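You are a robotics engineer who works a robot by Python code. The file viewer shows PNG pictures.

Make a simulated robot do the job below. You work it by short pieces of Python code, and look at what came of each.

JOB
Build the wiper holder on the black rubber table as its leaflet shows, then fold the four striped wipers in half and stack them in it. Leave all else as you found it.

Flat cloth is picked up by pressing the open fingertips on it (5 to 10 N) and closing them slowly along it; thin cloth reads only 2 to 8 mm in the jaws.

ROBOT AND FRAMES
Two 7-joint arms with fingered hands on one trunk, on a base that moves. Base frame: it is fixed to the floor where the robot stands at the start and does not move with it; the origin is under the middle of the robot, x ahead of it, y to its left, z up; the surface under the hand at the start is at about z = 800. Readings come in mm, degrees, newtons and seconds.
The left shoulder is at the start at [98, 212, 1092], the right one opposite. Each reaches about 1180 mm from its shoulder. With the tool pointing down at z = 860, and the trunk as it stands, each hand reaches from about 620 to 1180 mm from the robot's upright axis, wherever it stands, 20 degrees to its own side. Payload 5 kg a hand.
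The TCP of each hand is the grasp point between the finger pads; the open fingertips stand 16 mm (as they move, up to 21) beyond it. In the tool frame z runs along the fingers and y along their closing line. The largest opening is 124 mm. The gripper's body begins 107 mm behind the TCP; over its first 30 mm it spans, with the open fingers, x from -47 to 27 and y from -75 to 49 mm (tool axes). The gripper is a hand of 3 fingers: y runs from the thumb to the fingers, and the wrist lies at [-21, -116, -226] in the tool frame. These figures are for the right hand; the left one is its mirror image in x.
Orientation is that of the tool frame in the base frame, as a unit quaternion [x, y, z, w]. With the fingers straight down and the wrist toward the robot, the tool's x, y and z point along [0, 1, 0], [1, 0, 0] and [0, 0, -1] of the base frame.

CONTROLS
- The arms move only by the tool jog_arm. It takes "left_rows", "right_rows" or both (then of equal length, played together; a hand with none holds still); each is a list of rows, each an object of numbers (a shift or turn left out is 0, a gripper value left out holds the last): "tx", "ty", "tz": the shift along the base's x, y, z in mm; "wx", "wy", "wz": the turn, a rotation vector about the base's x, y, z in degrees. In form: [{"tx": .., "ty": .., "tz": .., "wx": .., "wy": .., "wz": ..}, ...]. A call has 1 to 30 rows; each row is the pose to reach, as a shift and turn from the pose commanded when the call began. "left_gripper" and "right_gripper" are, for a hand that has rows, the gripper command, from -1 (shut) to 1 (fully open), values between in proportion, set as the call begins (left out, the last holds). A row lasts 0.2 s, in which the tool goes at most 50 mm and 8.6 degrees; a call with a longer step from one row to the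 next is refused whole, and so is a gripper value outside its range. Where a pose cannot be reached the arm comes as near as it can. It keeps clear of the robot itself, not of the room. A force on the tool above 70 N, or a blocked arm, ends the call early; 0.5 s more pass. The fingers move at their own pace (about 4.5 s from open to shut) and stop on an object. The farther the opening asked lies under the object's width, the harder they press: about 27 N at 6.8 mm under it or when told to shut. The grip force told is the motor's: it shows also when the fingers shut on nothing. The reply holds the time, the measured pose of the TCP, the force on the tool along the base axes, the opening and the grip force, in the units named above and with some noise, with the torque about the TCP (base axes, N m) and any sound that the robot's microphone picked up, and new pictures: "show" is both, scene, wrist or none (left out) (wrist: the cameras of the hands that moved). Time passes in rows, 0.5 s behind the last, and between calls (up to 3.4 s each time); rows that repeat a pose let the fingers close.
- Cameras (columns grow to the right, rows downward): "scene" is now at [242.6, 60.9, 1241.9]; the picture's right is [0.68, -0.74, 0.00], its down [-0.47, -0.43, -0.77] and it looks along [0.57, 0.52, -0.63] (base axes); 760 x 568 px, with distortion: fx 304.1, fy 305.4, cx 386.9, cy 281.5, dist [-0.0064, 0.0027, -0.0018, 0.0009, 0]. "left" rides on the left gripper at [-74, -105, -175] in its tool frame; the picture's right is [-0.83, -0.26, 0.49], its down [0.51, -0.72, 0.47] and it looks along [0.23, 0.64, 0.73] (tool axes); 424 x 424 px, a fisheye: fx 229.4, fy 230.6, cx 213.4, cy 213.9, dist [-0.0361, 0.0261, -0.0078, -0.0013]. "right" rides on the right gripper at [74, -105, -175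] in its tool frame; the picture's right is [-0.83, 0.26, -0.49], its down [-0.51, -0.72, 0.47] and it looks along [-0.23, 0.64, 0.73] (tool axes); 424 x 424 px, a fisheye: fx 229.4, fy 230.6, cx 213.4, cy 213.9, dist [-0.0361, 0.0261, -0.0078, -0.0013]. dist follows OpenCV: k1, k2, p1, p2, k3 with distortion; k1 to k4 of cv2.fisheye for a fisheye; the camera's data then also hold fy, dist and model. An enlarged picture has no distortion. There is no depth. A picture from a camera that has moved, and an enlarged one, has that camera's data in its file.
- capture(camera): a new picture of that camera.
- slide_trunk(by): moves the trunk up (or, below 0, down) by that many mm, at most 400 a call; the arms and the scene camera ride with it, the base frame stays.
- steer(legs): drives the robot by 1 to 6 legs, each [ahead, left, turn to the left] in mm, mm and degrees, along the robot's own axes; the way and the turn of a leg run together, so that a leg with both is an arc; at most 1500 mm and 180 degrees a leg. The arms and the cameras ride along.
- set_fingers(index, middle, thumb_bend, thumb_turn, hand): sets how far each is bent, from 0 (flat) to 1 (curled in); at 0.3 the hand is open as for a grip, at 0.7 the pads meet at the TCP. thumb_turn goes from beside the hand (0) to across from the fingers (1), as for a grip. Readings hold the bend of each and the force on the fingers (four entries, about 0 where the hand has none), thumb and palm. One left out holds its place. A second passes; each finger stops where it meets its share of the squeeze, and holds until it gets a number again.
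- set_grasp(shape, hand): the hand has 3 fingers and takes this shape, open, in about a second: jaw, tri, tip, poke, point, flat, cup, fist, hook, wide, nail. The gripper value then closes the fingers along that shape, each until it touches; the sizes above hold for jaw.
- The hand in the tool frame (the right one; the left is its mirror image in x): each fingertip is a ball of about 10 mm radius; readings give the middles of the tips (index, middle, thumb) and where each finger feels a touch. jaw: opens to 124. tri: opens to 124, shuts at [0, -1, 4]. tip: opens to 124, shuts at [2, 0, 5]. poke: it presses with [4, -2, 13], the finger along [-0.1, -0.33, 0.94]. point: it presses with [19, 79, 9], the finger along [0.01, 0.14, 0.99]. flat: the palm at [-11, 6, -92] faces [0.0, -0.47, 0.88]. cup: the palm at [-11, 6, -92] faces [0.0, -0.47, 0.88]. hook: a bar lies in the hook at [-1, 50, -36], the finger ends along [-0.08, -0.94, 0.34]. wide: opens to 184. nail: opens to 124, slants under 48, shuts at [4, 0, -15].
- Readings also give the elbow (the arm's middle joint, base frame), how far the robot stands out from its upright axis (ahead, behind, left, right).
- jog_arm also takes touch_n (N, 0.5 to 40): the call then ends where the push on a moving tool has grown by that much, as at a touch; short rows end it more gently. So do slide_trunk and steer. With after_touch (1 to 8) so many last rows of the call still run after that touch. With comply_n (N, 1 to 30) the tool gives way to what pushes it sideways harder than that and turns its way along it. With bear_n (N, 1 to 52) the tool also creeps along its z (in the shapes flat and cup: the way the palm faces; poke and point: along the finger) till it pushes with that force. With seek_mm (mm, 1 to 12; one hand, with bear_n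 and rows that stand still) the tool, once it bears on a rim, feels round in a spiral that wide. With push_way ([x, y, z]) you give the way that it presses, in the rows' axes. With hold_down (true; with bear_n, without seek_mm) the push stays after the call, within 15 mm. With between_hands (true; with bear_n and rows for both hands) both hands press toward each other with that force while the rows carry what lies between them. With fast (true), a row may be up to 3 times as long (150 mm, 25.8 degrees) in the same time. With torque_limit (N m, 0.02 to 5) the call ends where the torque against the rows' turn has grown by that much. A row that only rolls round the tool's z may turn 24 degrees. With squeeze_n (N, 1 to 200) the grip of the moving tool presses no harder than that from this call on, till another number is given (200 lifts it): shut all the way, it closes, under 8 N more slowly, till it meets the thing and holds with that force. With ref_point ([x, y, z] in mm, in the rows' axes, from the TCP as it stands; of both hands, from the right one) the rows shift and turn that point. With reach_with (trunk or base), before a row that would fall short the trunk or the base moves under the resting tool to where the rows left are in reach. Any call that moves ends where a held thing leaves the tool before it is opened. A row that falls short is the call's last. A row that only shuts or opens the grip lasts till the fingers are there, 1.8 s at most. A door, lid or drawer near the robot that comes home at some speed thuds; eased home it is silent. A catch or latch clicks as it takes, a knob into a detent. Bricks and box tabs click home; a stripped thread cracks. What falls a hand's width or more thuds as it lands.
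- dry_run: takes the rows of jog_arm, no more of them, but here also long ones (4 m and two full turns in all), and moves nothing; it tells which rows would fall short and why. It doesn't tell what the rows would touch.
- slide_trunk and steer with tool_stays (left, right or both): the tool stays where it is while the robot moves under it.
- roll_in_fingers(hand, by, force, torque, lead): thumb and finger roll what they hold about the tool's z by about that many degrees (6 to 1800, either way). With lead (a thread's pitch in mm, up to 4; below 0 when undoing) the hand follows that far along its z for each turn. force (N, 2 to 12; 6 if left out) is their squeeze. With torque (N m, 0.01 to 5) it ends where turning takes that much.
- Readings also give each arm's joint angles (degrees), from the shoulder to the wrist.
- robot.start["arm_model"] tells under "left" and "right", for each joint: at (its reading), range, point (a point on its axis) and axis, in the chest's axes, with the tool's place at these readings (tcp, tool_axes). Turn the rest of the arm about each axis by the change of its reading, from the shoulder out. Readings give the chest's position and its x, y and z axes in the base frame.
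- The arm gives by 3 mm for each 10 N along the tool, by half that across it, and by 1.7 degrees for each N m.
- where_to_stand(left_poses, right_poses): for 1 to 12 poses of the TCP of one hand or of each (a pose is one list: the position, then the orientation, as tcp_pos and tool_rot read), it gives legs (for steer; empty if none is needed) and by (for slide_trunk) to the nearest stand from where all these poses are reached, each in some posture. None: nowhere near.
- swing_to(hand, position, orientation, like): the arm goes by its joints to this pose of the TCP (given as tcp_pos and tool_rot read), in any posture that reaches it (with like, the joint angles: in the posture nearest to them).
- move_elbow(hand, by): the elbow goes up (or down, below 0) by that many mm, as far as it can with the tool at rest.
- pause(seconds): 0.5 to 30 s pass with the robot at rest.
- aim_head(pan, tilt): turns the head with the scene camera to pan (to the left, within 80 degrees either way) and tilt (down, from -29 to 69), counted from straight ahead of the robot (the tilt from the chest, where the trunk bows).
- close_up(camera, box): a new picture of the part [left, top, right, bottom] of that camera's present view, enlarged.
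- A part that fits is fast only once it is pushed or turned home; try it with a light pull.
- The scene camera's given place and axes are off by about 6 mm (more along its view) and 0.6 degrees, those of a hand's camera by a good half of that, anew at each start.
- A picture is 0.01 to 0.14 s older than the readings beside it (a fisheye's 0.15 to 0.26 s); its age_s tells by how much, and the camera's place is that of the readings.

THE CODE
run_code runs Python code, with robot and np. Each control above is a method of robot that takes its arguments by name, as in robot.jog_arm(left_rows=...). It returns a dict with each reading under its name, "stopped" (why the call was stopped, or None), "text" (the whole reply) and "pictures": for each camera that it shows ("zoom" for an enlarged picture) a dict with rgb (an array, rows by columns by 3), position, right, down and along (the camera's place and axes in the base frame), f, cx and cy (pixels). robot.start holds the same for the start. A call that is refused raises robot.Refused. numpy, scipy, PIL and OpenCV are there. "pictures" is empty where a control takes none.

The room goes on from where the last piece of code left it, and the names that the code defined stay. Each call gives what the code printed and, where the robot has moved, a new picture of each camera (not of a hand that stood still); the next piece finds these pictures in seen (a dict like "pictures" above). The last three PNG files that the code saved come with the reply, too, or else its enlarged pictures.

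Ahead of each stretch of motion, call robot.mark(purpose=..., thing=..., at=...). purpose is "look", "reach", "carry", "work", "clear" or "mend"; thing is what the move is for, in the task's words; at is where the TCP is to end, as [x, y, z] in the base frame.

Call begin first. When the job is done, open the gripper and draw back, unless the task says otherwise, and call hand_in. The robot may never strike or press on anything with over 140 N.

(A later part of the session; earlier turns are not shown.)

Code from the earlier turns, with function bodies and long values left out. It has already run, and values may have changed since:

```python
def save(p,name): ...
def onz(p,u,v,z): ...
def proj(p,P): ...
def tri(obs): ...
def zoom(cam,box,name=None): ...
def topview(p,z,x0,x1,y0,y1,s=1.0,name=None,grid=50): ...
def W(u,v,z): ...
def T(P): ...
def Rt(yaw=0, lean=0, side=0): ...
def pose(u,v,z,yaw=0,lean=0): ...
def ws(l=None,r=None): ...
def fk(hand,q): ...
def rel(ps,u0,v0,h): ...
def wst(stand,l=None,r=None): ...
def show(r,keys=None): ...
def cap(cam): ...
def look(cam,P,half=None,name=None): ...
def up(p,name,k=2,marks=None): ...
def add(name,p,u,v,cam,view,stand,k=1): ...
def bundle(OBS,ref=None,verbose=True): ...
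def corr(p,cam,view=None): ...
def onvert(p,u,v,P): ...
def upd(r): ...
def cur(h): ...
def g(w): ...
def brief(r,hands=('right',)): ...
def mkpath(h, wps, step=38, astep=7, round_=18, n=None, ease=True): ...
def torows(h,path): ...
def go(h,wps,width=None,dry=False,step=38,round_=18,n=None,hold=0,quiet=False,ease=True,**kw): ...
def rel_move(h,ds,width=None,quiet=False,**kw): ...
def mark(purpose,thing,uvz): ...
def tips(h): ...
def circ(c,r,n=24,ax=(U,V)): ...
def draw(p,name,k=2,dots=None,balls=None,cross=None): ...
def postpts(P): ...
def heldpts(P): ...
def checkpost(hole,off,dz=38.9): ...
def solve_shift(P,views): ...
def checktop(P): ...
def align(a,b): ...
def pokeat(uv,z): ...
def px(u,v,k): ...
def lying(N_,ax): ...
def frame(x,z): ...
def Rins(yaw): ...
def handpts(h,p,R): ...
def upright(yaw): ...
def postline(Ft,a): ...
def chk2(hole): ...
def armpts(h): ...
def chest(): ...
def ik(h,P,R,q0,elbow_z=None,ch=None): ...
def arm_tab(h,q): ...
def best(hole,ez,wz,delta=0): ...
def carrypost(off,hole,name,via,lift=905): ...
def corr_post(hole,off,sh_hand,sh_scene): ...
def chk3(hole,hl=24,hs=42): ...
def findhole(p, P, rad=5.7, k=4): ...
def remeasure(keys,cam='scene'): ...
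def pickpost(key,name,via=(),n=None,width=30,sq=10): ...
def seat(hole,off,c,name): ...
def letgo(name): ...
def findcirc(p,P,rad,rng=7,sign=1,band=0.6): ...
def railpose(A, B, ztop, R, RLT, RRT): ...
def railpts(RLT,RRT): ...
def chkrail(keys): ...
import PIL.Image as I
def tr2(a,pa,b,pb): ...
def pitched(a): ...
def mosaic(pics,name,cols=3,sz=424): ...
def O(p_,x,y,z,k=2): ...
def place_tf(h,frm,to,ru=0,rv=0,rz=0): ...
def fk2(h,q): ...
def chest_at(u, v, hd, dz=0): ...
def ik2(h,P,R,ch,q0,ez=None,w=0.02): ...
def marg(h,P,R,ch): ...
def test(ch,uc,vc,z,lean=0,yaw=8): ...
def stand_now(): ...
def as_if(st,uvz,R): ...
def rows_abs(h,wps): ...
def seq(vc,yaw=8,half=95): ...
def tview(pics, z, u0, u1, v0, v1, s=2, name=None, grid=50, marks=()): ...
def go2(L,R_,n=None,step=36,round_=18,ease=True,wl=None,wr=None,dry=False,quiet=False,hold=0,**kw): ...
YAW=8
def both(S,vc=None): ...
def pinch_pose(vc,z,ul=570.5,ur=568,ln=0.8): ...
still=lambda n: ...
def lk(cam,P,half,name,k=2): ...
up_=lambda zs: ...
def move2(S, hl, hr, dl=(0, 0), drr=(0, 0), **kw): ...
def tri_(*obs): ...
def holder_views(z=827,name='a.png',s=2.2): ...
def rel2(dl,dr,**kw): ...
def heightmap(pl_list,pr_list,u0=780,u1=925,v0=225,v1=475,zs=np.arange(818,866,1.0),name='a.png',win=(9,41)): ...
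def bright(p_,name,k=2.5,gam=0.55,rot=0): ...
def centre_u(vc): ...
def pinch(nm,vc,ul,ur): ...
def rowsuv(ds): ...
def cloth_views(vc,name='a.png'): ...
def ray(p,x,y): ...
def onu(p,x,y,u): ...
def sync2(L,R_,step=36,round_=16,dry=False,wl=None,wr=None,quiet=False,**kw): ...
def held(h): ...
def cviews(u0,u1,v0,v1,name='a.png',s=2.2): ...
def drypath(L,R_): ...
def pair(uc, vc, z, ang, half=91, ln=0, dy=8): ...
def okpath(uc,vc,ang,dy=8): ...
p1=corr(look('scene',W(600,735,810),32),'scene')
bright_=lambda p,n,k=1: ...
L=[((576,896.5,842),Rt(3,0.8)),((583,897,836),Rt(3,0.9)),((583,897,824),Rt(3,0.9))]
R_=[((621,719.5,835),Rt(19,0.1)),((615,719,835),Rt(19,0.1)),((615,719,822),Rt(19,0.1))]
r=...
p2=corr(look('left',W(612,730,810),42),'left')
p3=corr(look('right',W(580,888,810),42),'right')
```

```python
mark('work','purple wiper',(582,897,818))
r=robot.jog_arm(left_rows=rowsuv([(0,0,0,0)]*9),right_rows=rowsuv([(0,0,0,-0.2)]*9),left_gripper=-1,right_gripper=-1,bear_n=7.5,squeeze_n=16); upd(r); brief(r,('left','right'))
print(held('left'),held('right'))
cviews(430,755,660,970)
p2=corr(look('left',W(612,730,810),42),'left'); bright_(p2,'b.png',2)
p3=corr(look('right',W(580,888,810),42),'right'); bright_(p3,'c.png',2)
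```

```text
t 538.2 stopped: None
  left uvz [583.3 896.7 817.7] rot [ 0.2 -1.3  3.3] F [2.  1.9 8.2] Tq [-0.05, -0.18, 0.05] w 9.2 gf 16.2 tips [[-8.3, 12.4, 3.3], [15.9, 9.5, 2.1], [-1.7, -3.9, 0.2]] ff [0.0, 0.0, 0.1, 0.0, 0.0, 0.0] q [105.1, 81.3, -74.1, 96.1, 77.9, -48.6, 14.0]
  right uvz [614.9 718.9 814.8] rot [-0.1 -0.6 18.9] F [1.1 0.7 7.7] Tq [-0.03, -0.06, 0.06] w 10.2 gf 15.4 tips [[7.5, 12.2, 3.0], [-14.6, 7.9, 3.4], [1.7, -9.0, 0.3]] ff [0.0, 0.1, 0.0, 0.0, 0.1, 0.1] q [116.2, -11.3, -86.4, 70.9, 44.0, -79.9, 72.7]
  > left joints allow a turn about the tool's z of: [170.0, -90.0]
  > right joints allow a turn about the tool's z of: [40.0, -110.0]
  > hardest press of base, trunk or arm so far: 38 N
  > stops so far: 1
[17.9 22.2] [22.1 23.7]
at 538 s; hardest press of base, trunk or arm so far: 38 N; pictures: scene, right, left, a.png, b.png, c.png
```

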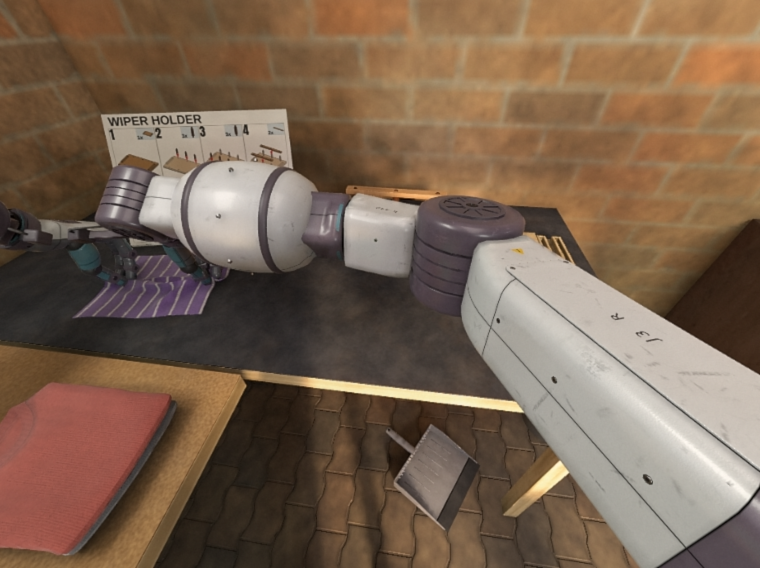

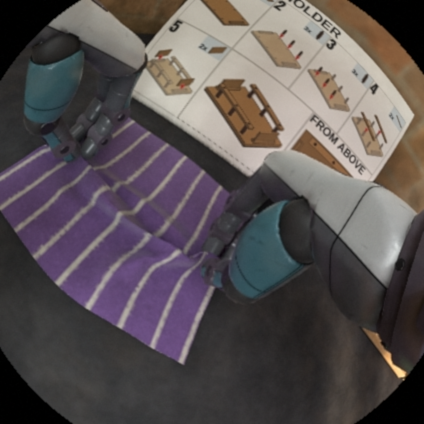

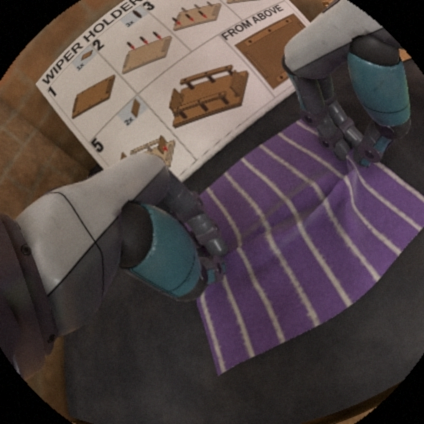

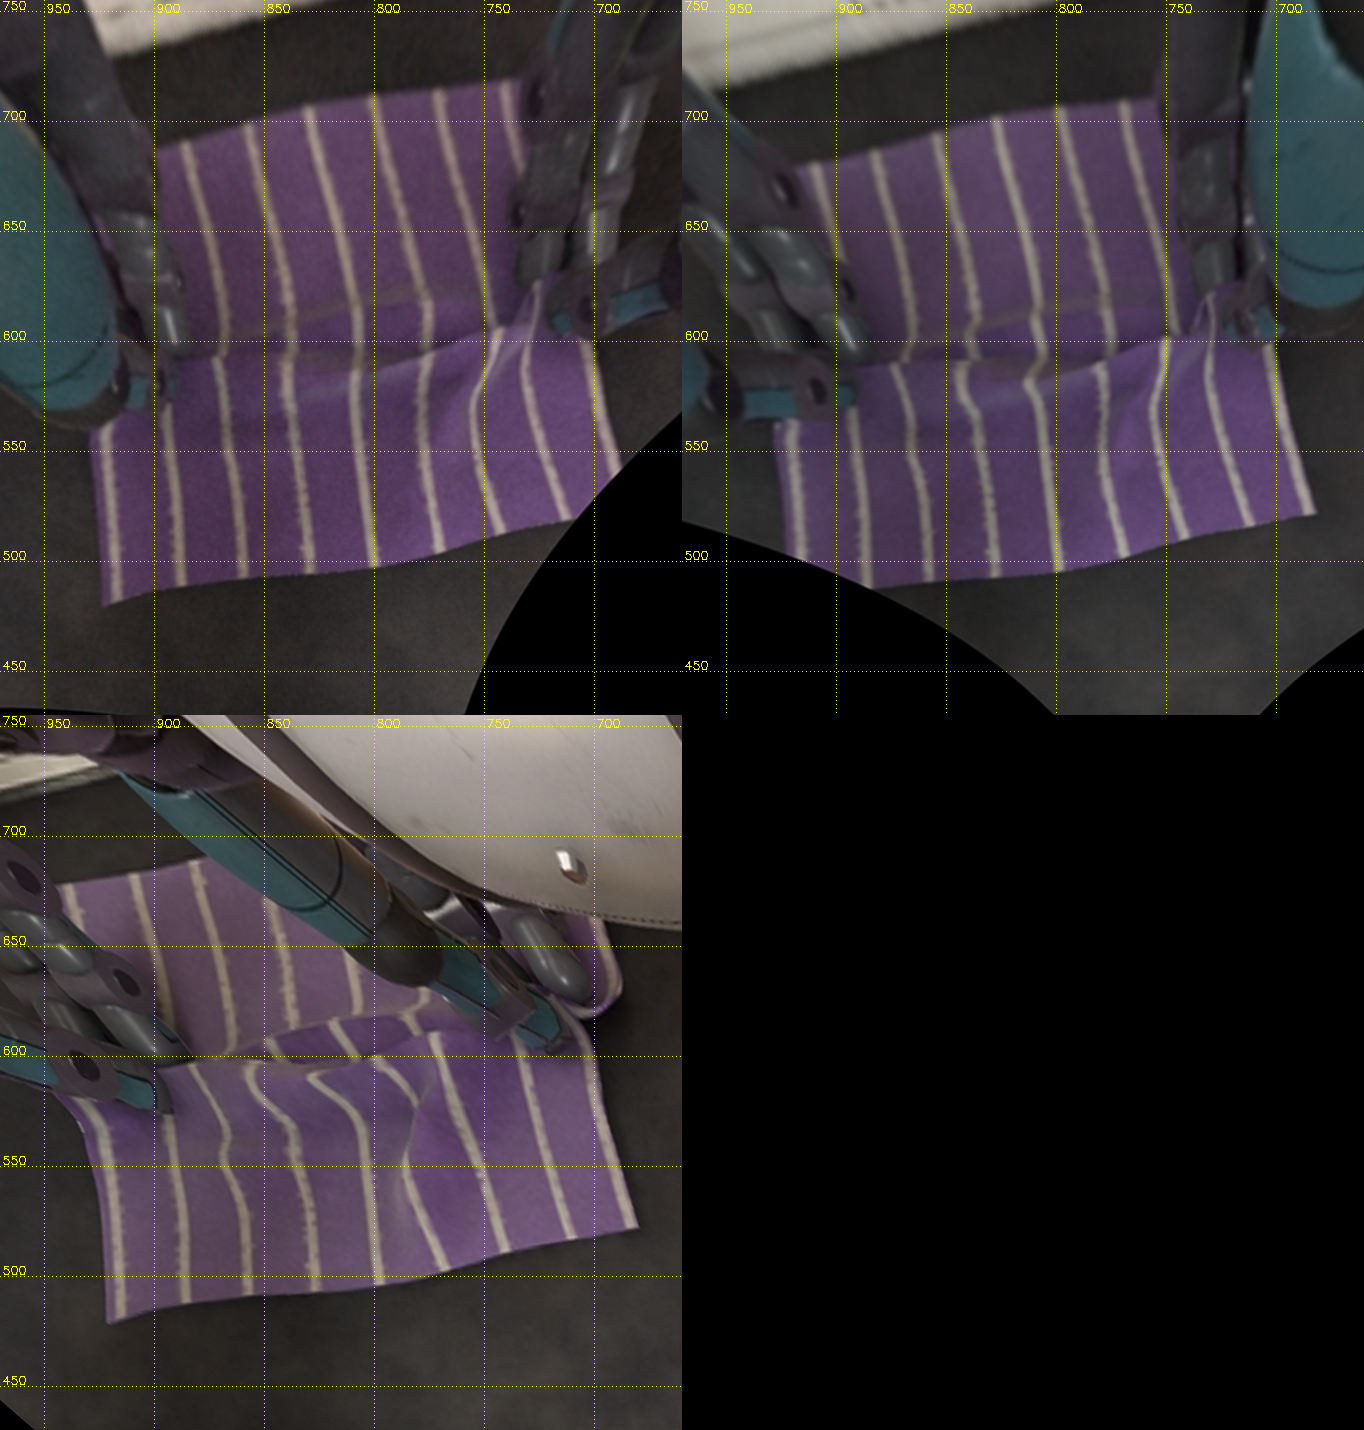

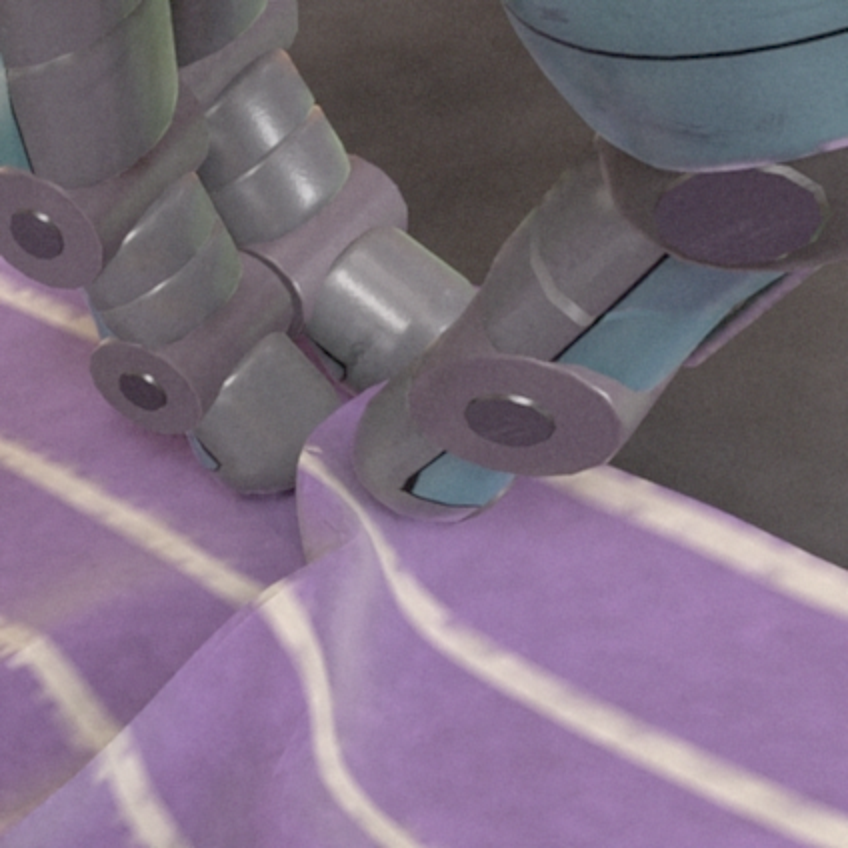

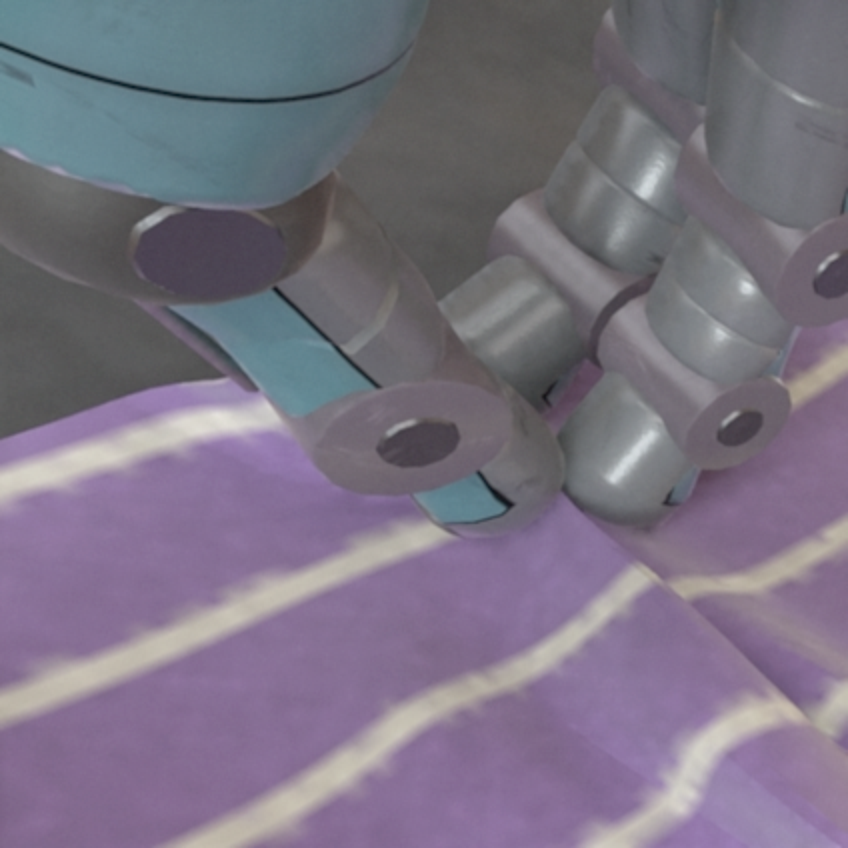

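```python
mark('carry','purple wiper',(583,897,850))
r=rel2([(0,0,2),(0,0,5),(0,-0.5,9),(0,-1,15),(0,-1,22),(0,-1,29),(0,-1,34)],[(0,0,2),(0,0,5),(0,0.5,9),(0,1,15),(0,1,22),(0,1,29),(0,1,36)]); brief(r,('left','right'))
print(held('left'),held('right'))
cviews(430,755,660,970)
p2=corr(look('left',W(612,730,835),42),'left'); bright_(p2,'b.png',2)
p3=corr(look('right',W(580,888,830),42),'right'); bright_(p3,'c.png',2)
```

```text
t 540.3 stopped: None
  left uvz [582.7 895.9 846.2] rot [ 0.2 -0.9  3.1] F [-0.4  0.4 -0.2] Tq [-0.06, -0.1, -0.02] w 5.3 gf 16.0 tips [[-9.3, 11.7, 3.9], [15.1, 8.1, 3.3], [-1.8, -5.0, 1.3]] ff [0.1, 0.1, 0.1, 0.0, 0.0, 0.0] q [106.6, 81.5, -72.2, 96.6, 79.0, -52.3, 13.3]
  right uvz [614.5 720.  846.3] rot [-0.  -0.5 18.8] F [ 0.2 -0.3  0. ] Tq [0.03, 0.06, 0.07] w 8.2 gf 16.2 tips [[8.9, 10.8, 2.9], [-15.3, 8.2, 4.9], [1.7, -9.0, 0.3]] ff [0.0, 0.0, 0.0, 0.1, 0.0, 0.1] q [119.6, -11.4, -86.2, 71.3, 47.4, -80.8, 72.8]
  > left joints allow a turn about the tool's z of: [170.0, -90.0]
  > right joints allow a turn about the tool's z of: [40.0, -110.0]
  > hardest press of base, trunk or arm so far: 38 N
  > stops so far: 1
[18.5 21.5] [21.2 24.6]
at 540 s; hardest press of base, trunk or arm so far: 38 N; pictures: scene, right, left, a.png, b.png, c.png
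```

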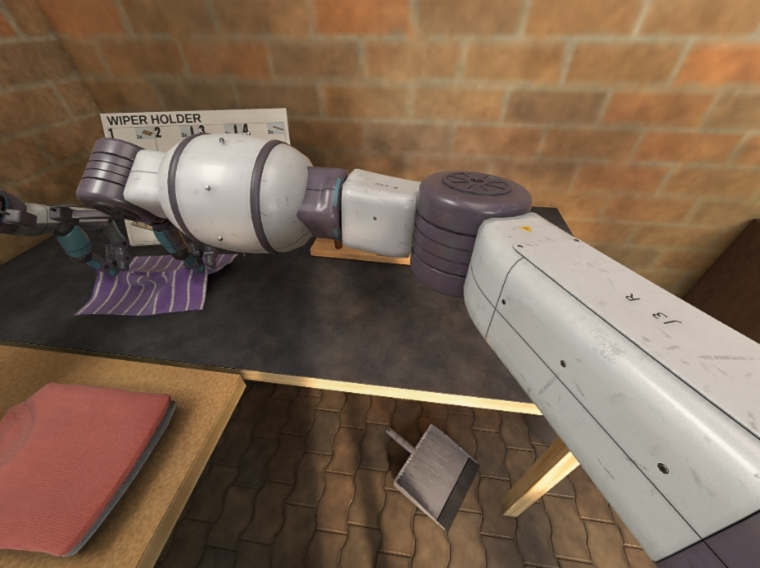

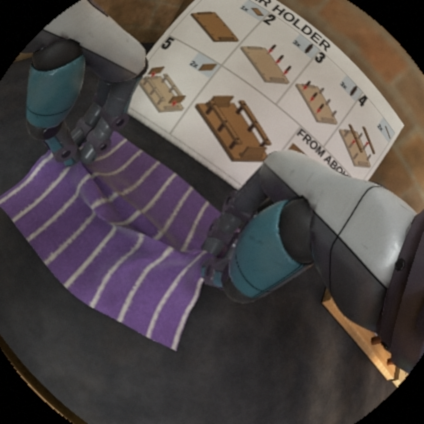

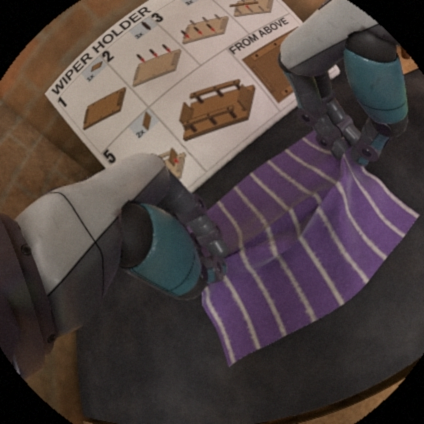

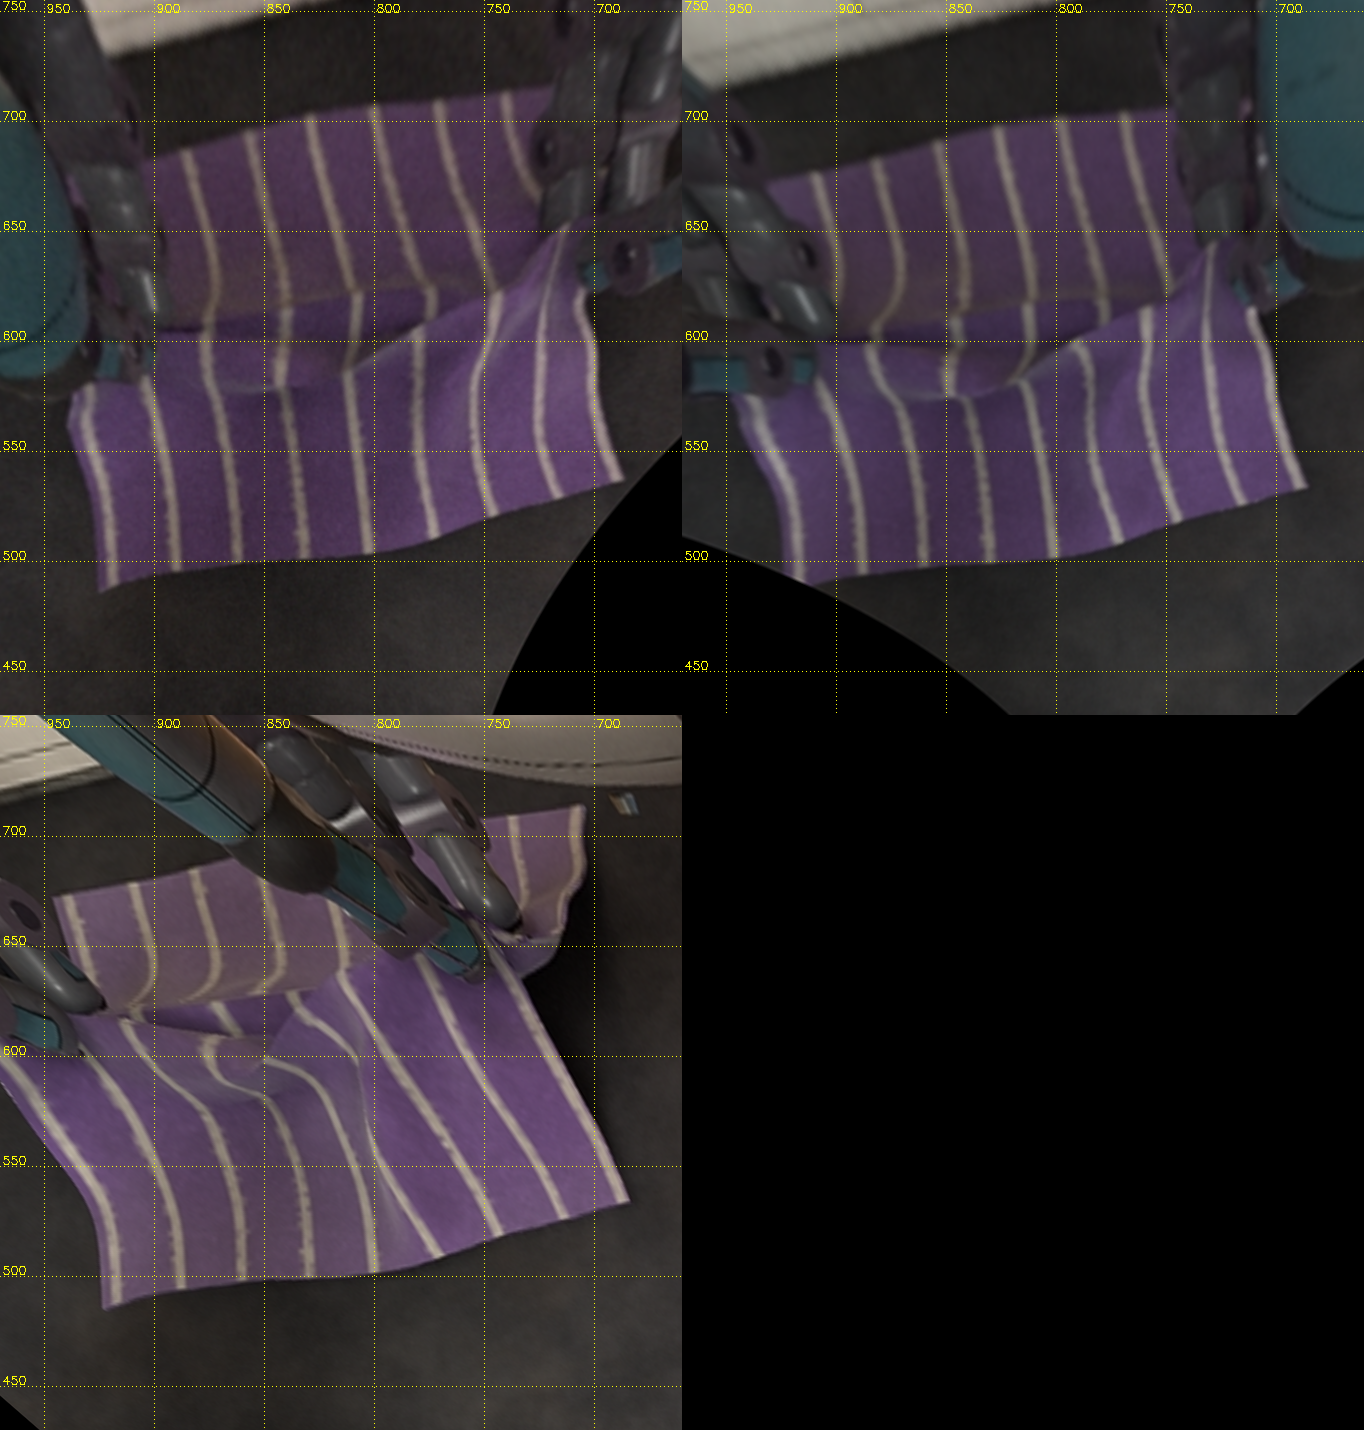

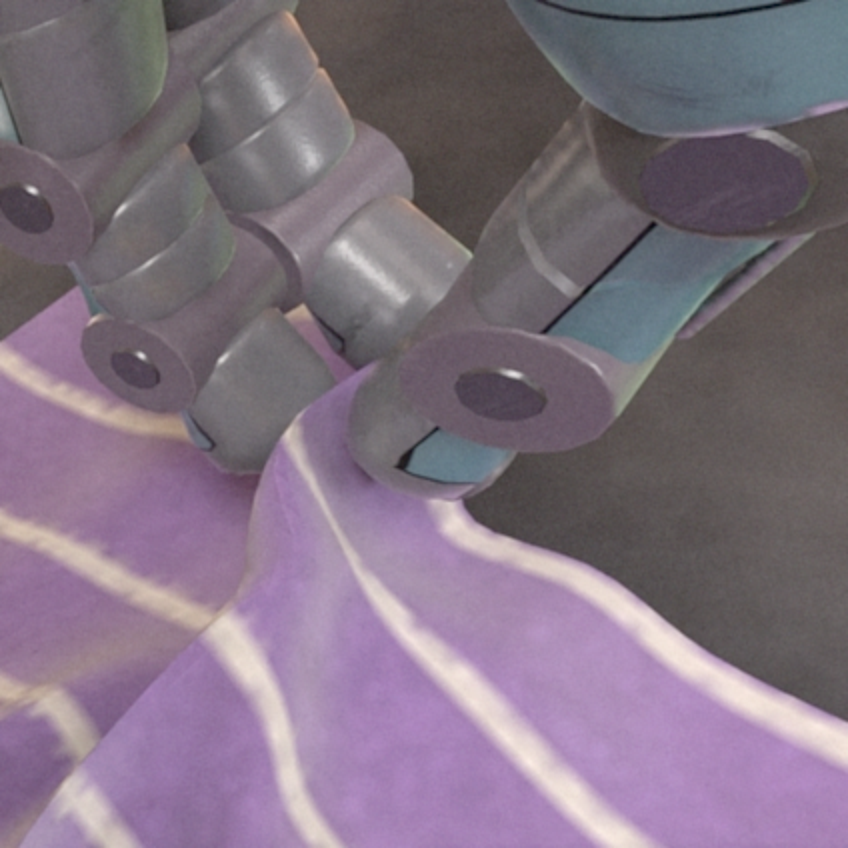

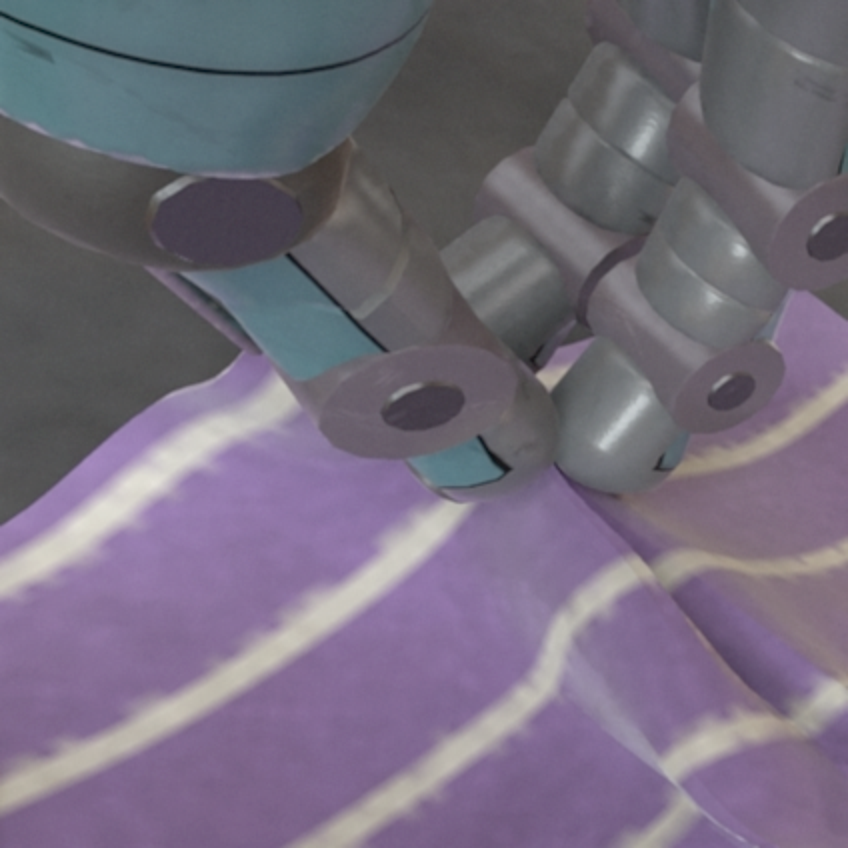

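```python
mark('carry','purple wiper',(880,440,876))
L=[((583,897.5,900),Rt(2,0.6)),((587,890,950),Rt(0,0.3)),((600,780,966),Rt(-5,0)),((625,520,968),Rt(-8,0)),((652,440,968),Rt(-8,0))]
R_=[((613,718,900),Rt(18,0.3)),((611,708,950),Rt(16,0.1)),((611,597,966),Rt(11,0)),((627,336.5,968),Rt(8,0)),((654,256.5,968),Rt(8,0))]
r=sync2(L,R_,step=26,round_=18)
print(held('left'),held('right'))
ps=corr(look('scene',W(655,347,900),100),'scene'); bright_(ps,'b.png')
for nm,(x,y) in {}.items(): pass
holder_views(840)
```

```text
t 545.6 stopped: None
  left uvz [651.6 440.1 967.7] rot [-0.2  0.3 -8.2] F [-0.6  0.  -0.1] Tq [0.0, -0.11, 0.03] w 5.3 gf 15.8 tips [[-9.3, 11.7, 3.9], [15.1, 8.1, 3.3], [-1.8, -5.0, 1.3]] ff [0.1, 0.1, 0.1, 0.0, 0.1, 0.0] q [120.4, 46.8, -71.8, 112.6, 64.7, -80.2, 48.8]
  right uvz [654.1 256.6 968.1] rot [-0.1  0.5  8.2] F [ 0.4 -0.5 -0.3] Tq [0.08, 0.08, 0.09] w 8.2 gf 16.0 tips [[8.9, 10.8, 2.9], [-15.3, 8.2, 4.9], [1.7, -9.0, 0.3]] ff [0.0, 0.1, 0.0, 0.1, 0.0, 0.1] q [129.1, 41.9, -82.2, 115.5, 62.0, -86.8, 71.9]
  > left joints allow a turn about the tool's z of: [200.0, -150.0]
  > right joints allow a turn about the tool's z of: [130.0, -220.0]
  > hardest press of base, trunk or arm so far: 38 N
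  > stops so far: 1
elbows [ 286.  822. 1080.] [ 446. -208. 1129.]
[18.5 21.5] [21.2 24.6]
at 546 s; hardest press of base, trunk or arm so far: 38 N; pictures: scene, right, left, b.png, a.png
```

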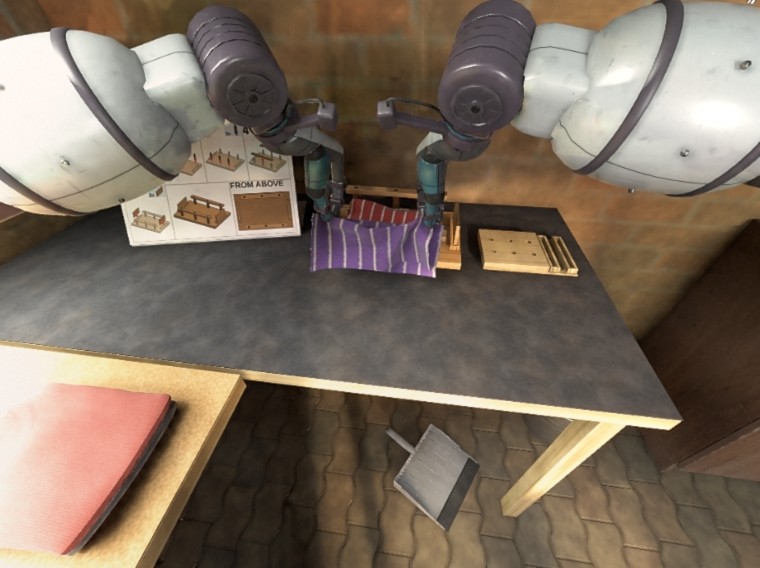

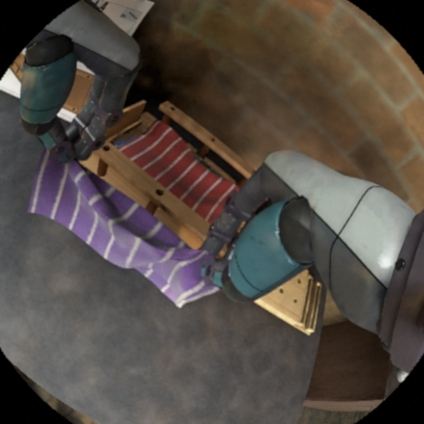

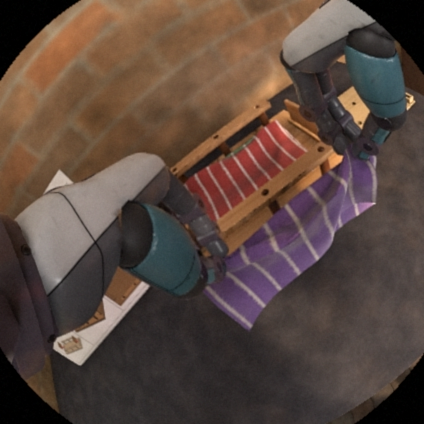

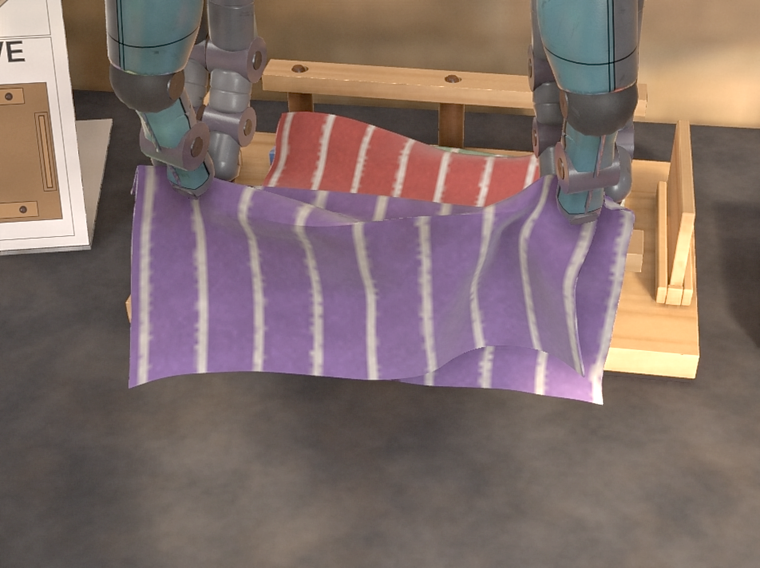

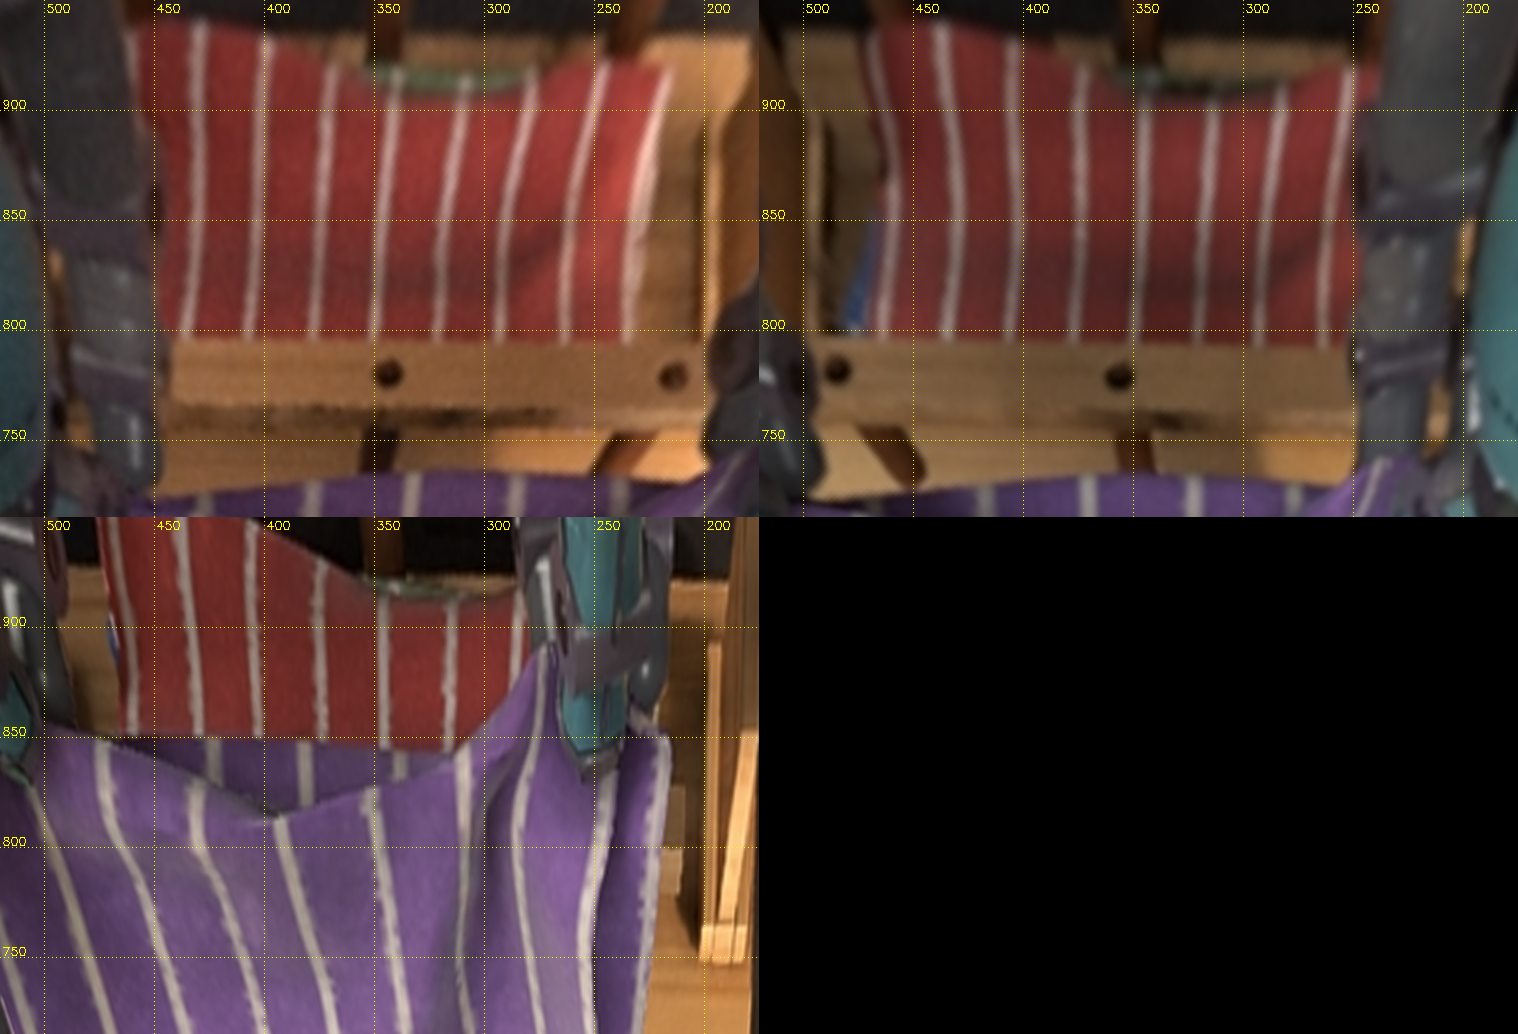

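```python
L=[((702,438,969),Rt(-YAW,1)),((765,437,962),Rt(-YAW,4)),((816,437.5,924),Rt(-YAW,8)),((848,438.5,887),Rt(-YAW,12)),((883,441,877),Rt(-YAW,14))]
R_=[((704,254.5,969),Rt(YAW,1)),((767,253,961),Rt(YAW,4)),((818,252.5,922),Rt(YAW,8)),((850,251.5,884),Rt(YAW,12)),((885,249,873),Rt(YAW,14))]
r=sync2(L,R_,step=19,round_=10)
print(held('left'),held('right'))
holder_views(843)
pz=corr(look('scene',W(830,347,850),70),'scene'); bright_(pz,'b.png')
```

```text
t 550.1 stopped: None
  left uvz [883.1 440.9 877.5] rot [ -0.7 -14.1  -7.9] F [-0.5 -0.1  0.2] Tq [-0.03, -0.05, -0.01] w 5.0 gf 15.9 tips [[-9.3, 11.7, 3.9], [15.1, 8.1, 3.3], [-1.8, -5.0, 1.3]] ff [0.1, 0.0, 0.0, 0.1, 0.0, 0.0] q [113.4, 32.8, -74.6, 81.6, 48.5, -54.5, 39.4]
  right uvz [884.9 249.  872.8] rot [  1.1 -14.3   8.1] F [ 0.5 -0.3  0.2] Tq [0.04, 0.11, 0.12] w 8.2 gf 15.7 tips [[8.9, 10.8, 2.9], [-15.3, 8.2, 4.9], [1.7, -9.0, 0.3]] ff [0.0, 0.0, 0.0, 0.0, 0.1, 0.0] q [119.6, 35.5, -85.8, 88.2, 41.0, -61.5, 63.3]
  > left joints allow a turn about the tool's z of: [100.0, -140.0]
  > right joints allow a turn about the tool's z of: [150.0, -140.0]
  > hardest press of base, trunk or arm so far: 38 N
  > stops so far: 1
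elbows [ 359.  735. 1021.] [ 469. -160. 1061.]
[18.5 21.5] [21.2 24.6]
at 550 s; hardest press of base, trunk or arm so far: 38 N; pictures: scene, right, left, a.png, b.png
```

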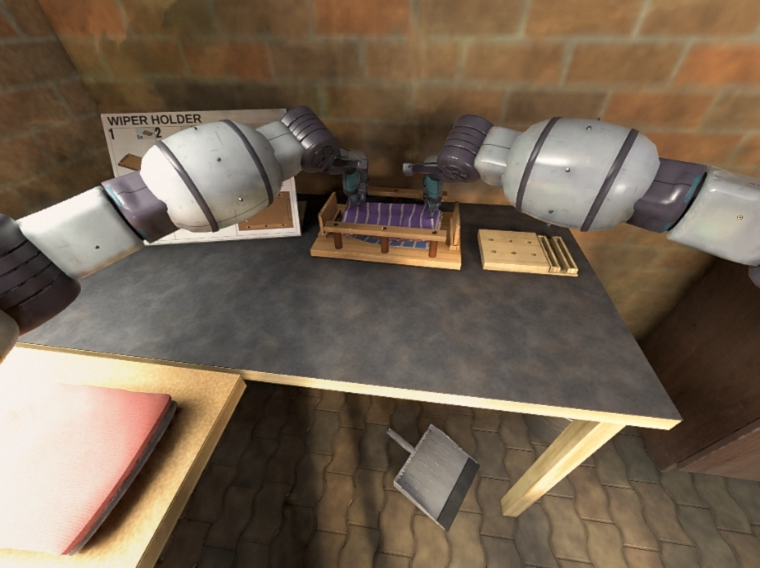

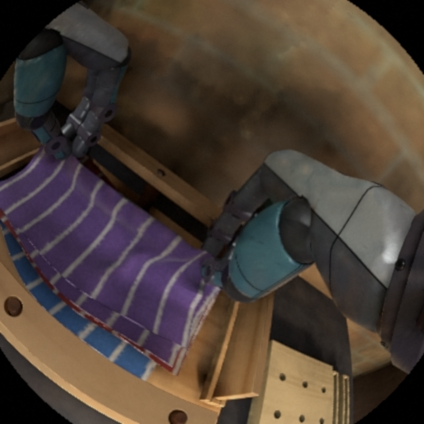

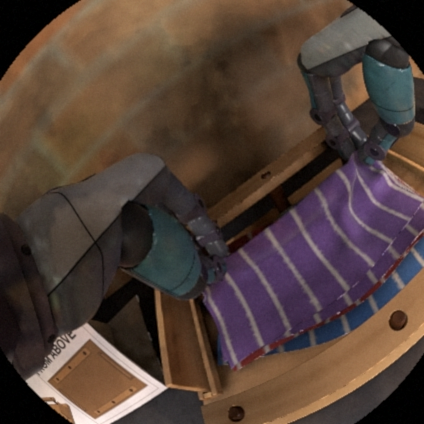

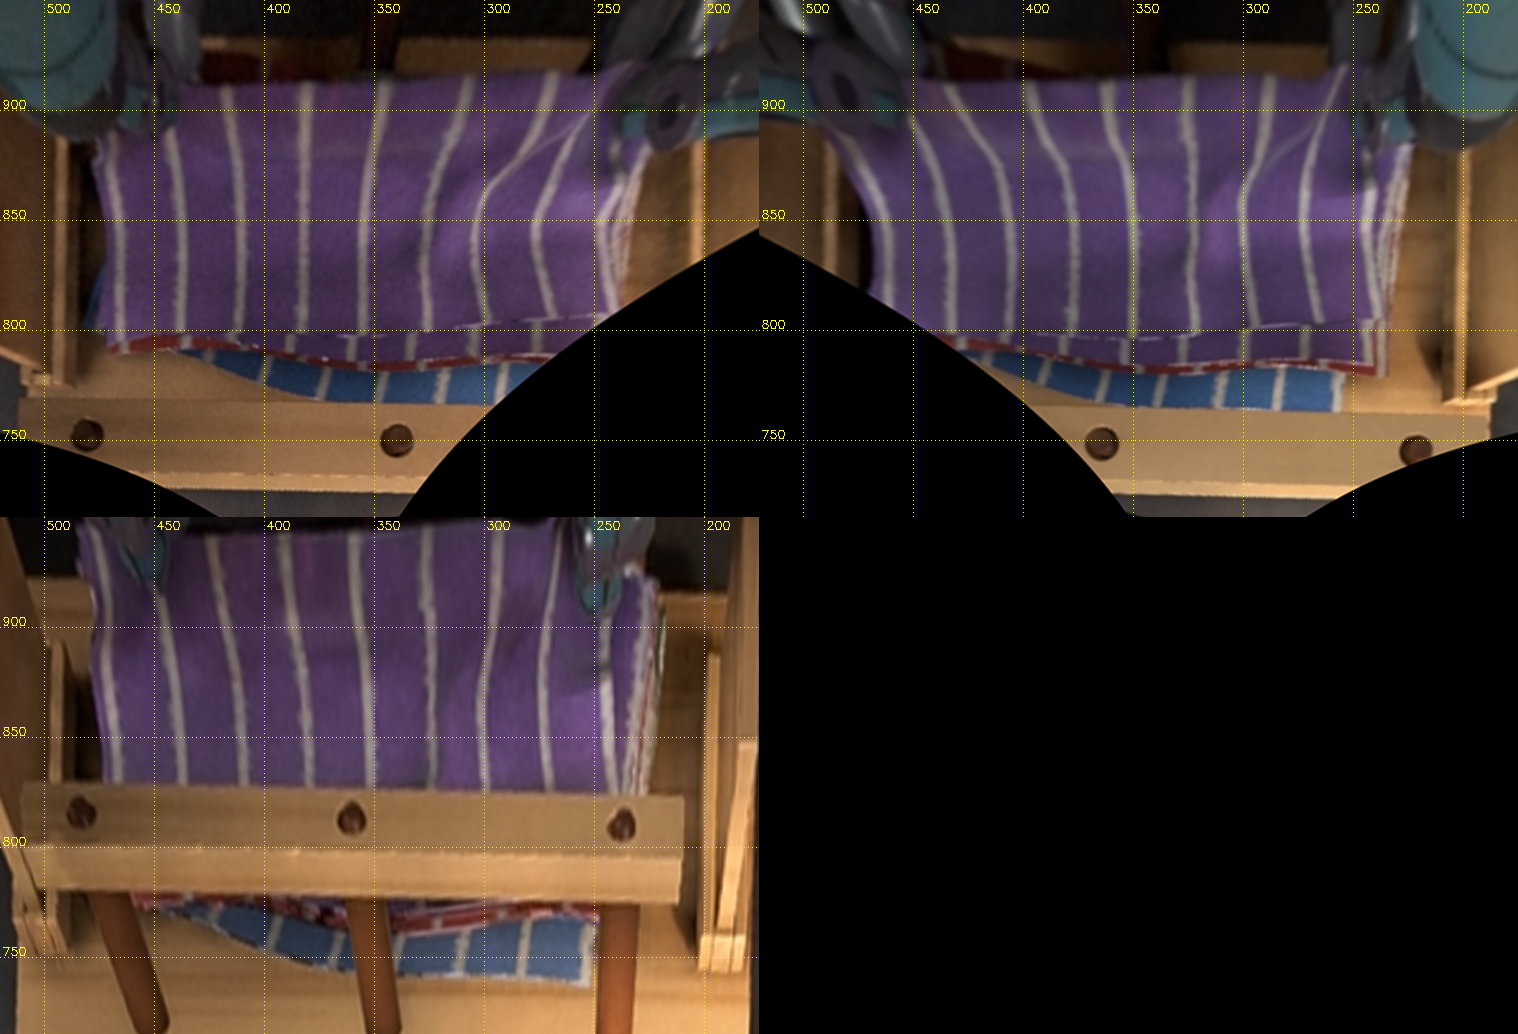

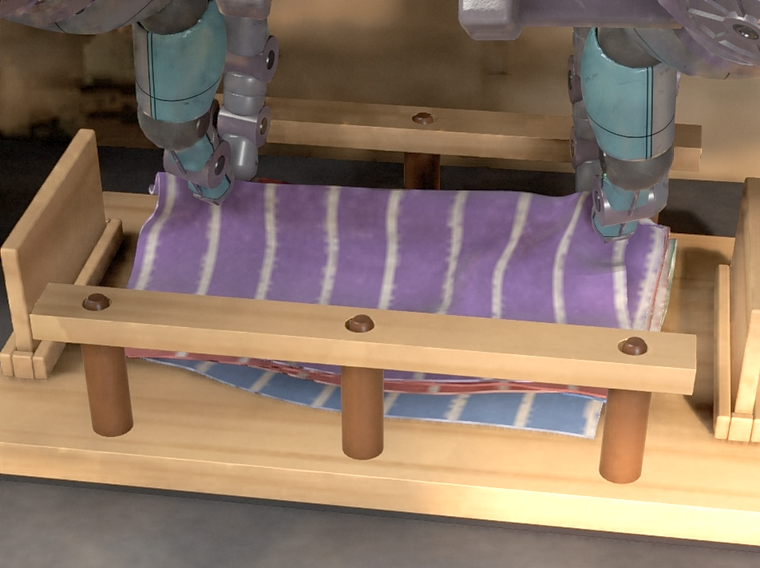

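```python
mark('clear','purple wiper',(840,441,945))
dl=[(-1,0,-2),(-2,0,-4),(-3,0,-5),(-4,0,-5),(-4,0,-3),(-5,0,3),(-6,0,13),(-9,0,27),(-16,0,44),(-28,0,59),(-42,0,68)]
dr=[(-1,0,-2),(-3,0,-3),(-4,0,-4),(-5,0,-4),(-5,0,-2),(-6,0,4),(-7,0,14),(-10,0,29),(-17,0,47),(-30,0,63),(-44,0,72)]
r=rel2(dl,dr,left_gripper=g(21),right_gripper=g(21)); brief(r,('left','right'))
holder_views(843)
pz=corr(look('scene',W(830,347,850),70),'scene'); bright_(pz,'b.png')
pl=corr(cap('left'),'left'); pr=corr(cap('right'),'right')
Zm,q_,us,vs=heightmap(pl,pr,785,925,235,470,zs=np.arange(825,890,1.0))
vi=[np.argmin(abs(vs-v)) for v in (455,435,408,380,350,322,295,268,245)]
print('   v',vs[vi].round())
for u in range(915,785,-10):
    i=np.argmin(abs(us-u)); print(u,Zm[i,vi],q_[i,vi].round(1))
```

```text
t 552.9 stopped: None
  left uvz [841.2 440.9 945. ] rot [ -0.6 -14.2  -7.9] F [-0.2  0.3  0. ] Tq [-0.04, -0.05, -0.02] w 20.8 gf 0.0 tips [[-8.4, 19.7, 4.4], [16.4, 20.0, 5.0], [0.0, -21.0, 3.7]] ff [0.1, 0.0, 0.0, 0.0, 0.0, 0.0] q [116.9, 36.6, -73.1, 90.0, 50.8, -61.0, 41.6]
  right uvz [840.9 248.6 945. ] rot [  1.1 -14.5   8.1] F [ 0.2 -0.3 -0.5] Tq [0.05, 0.0, 0.08] w 19.8 gf 0.0 tips [[8.4, 19.7, 5.1], [-15.8, 20.0, 5.2], [-0.4, -20.5, 3.7]] ff [0.1, 0.1, 0.1, 0.1, 0.1, 0.1] q [124.5, 38.3, -84.5, 96.3, 44.8, -68.3, 64.4]
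  > left joints allow a turn about the tool's z of: [140.0, -160.0]
  > right joints allow a turn about the tool's z of: [130.0, -200.0]
  > hardest press of base, trunk or arm so far: 38 N
  > stops so far: 1
   v [455. 435. 408. 380. 350. 322. 295. 268. 245.]
915 [853. 851. 851. 843. 840. 857. 887. 846. 886.] [0.8 0.8 0.9 0.7 0.6 0.5 0.2 0.6 0.6]
905 [856. 856. 852. 850. 850. 888. 874. 855. 857.] [0.7 0.9 1.  0.7 0.5 0.  0.4 0.6 0.7]
895 [859. 857. 859. 859. 858. 858. 860. 861. 855.] [0.5 0.3 0.4 0.3 0.6 0.3 0.3 0.8 0.9]
885 [846. 862. 864. 863. 865. 866. 867. 851. 848.] [0.7 1.  0.9 0.9 0.9 1.  1.  0.9 1. ]
875 [840. 840. 842. 858. 860. 857. 862. 839. 846.] [1. 1. 1. 1. 1. 1. 1. 1. 1.]
865 [835. 836. 836. 837. 836. 838. 842. 836. 845.] [1.  1.  1.  1.  1.  1.  1.  1.  0.9]
855 [835. 833. 833. 834. 833. 835. 836. 833. 841.] [1. 1. 1. 1. 1. 1. 1. 1. 1.]
845 [835. 833. 832. 832. 831. 834. 833. 833. 838.] [1. 1. 1. 1. 1. 1. 1. 1. 1.]
835 [834. 832. 832. 831. 832. 836. 833. 834. 839.] [1. 1. 1. 1. 1. 1. 1. 1. 1.]
825 [833. 833. 832. 833. 833. 838. 834. 836. 839.] [1. 1. 1. 1. 1. 1. 1. 1. 1.]
815 [833. 833. 833. 833. 834. 839. 835. 837. 839.] [1. 1. 1. 1. 1. 1. 1. 1. 1.]
805 [832. 832. 833. 834. 834. 837. 830. 833. 835.] [1.  1.  0.9 1.  1.  1.  0.9 0.9 0.9]
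795 [827. 825. 826. 831. 830. 831. 833. 836. 837.] [1.  1.  0.9 0.9 1.  1.  1.  1.  1. ]
at 553 s; hardest press of base, trunk or arm so far: 38 N; pictures: scene, right, left, a.png, b.png
```

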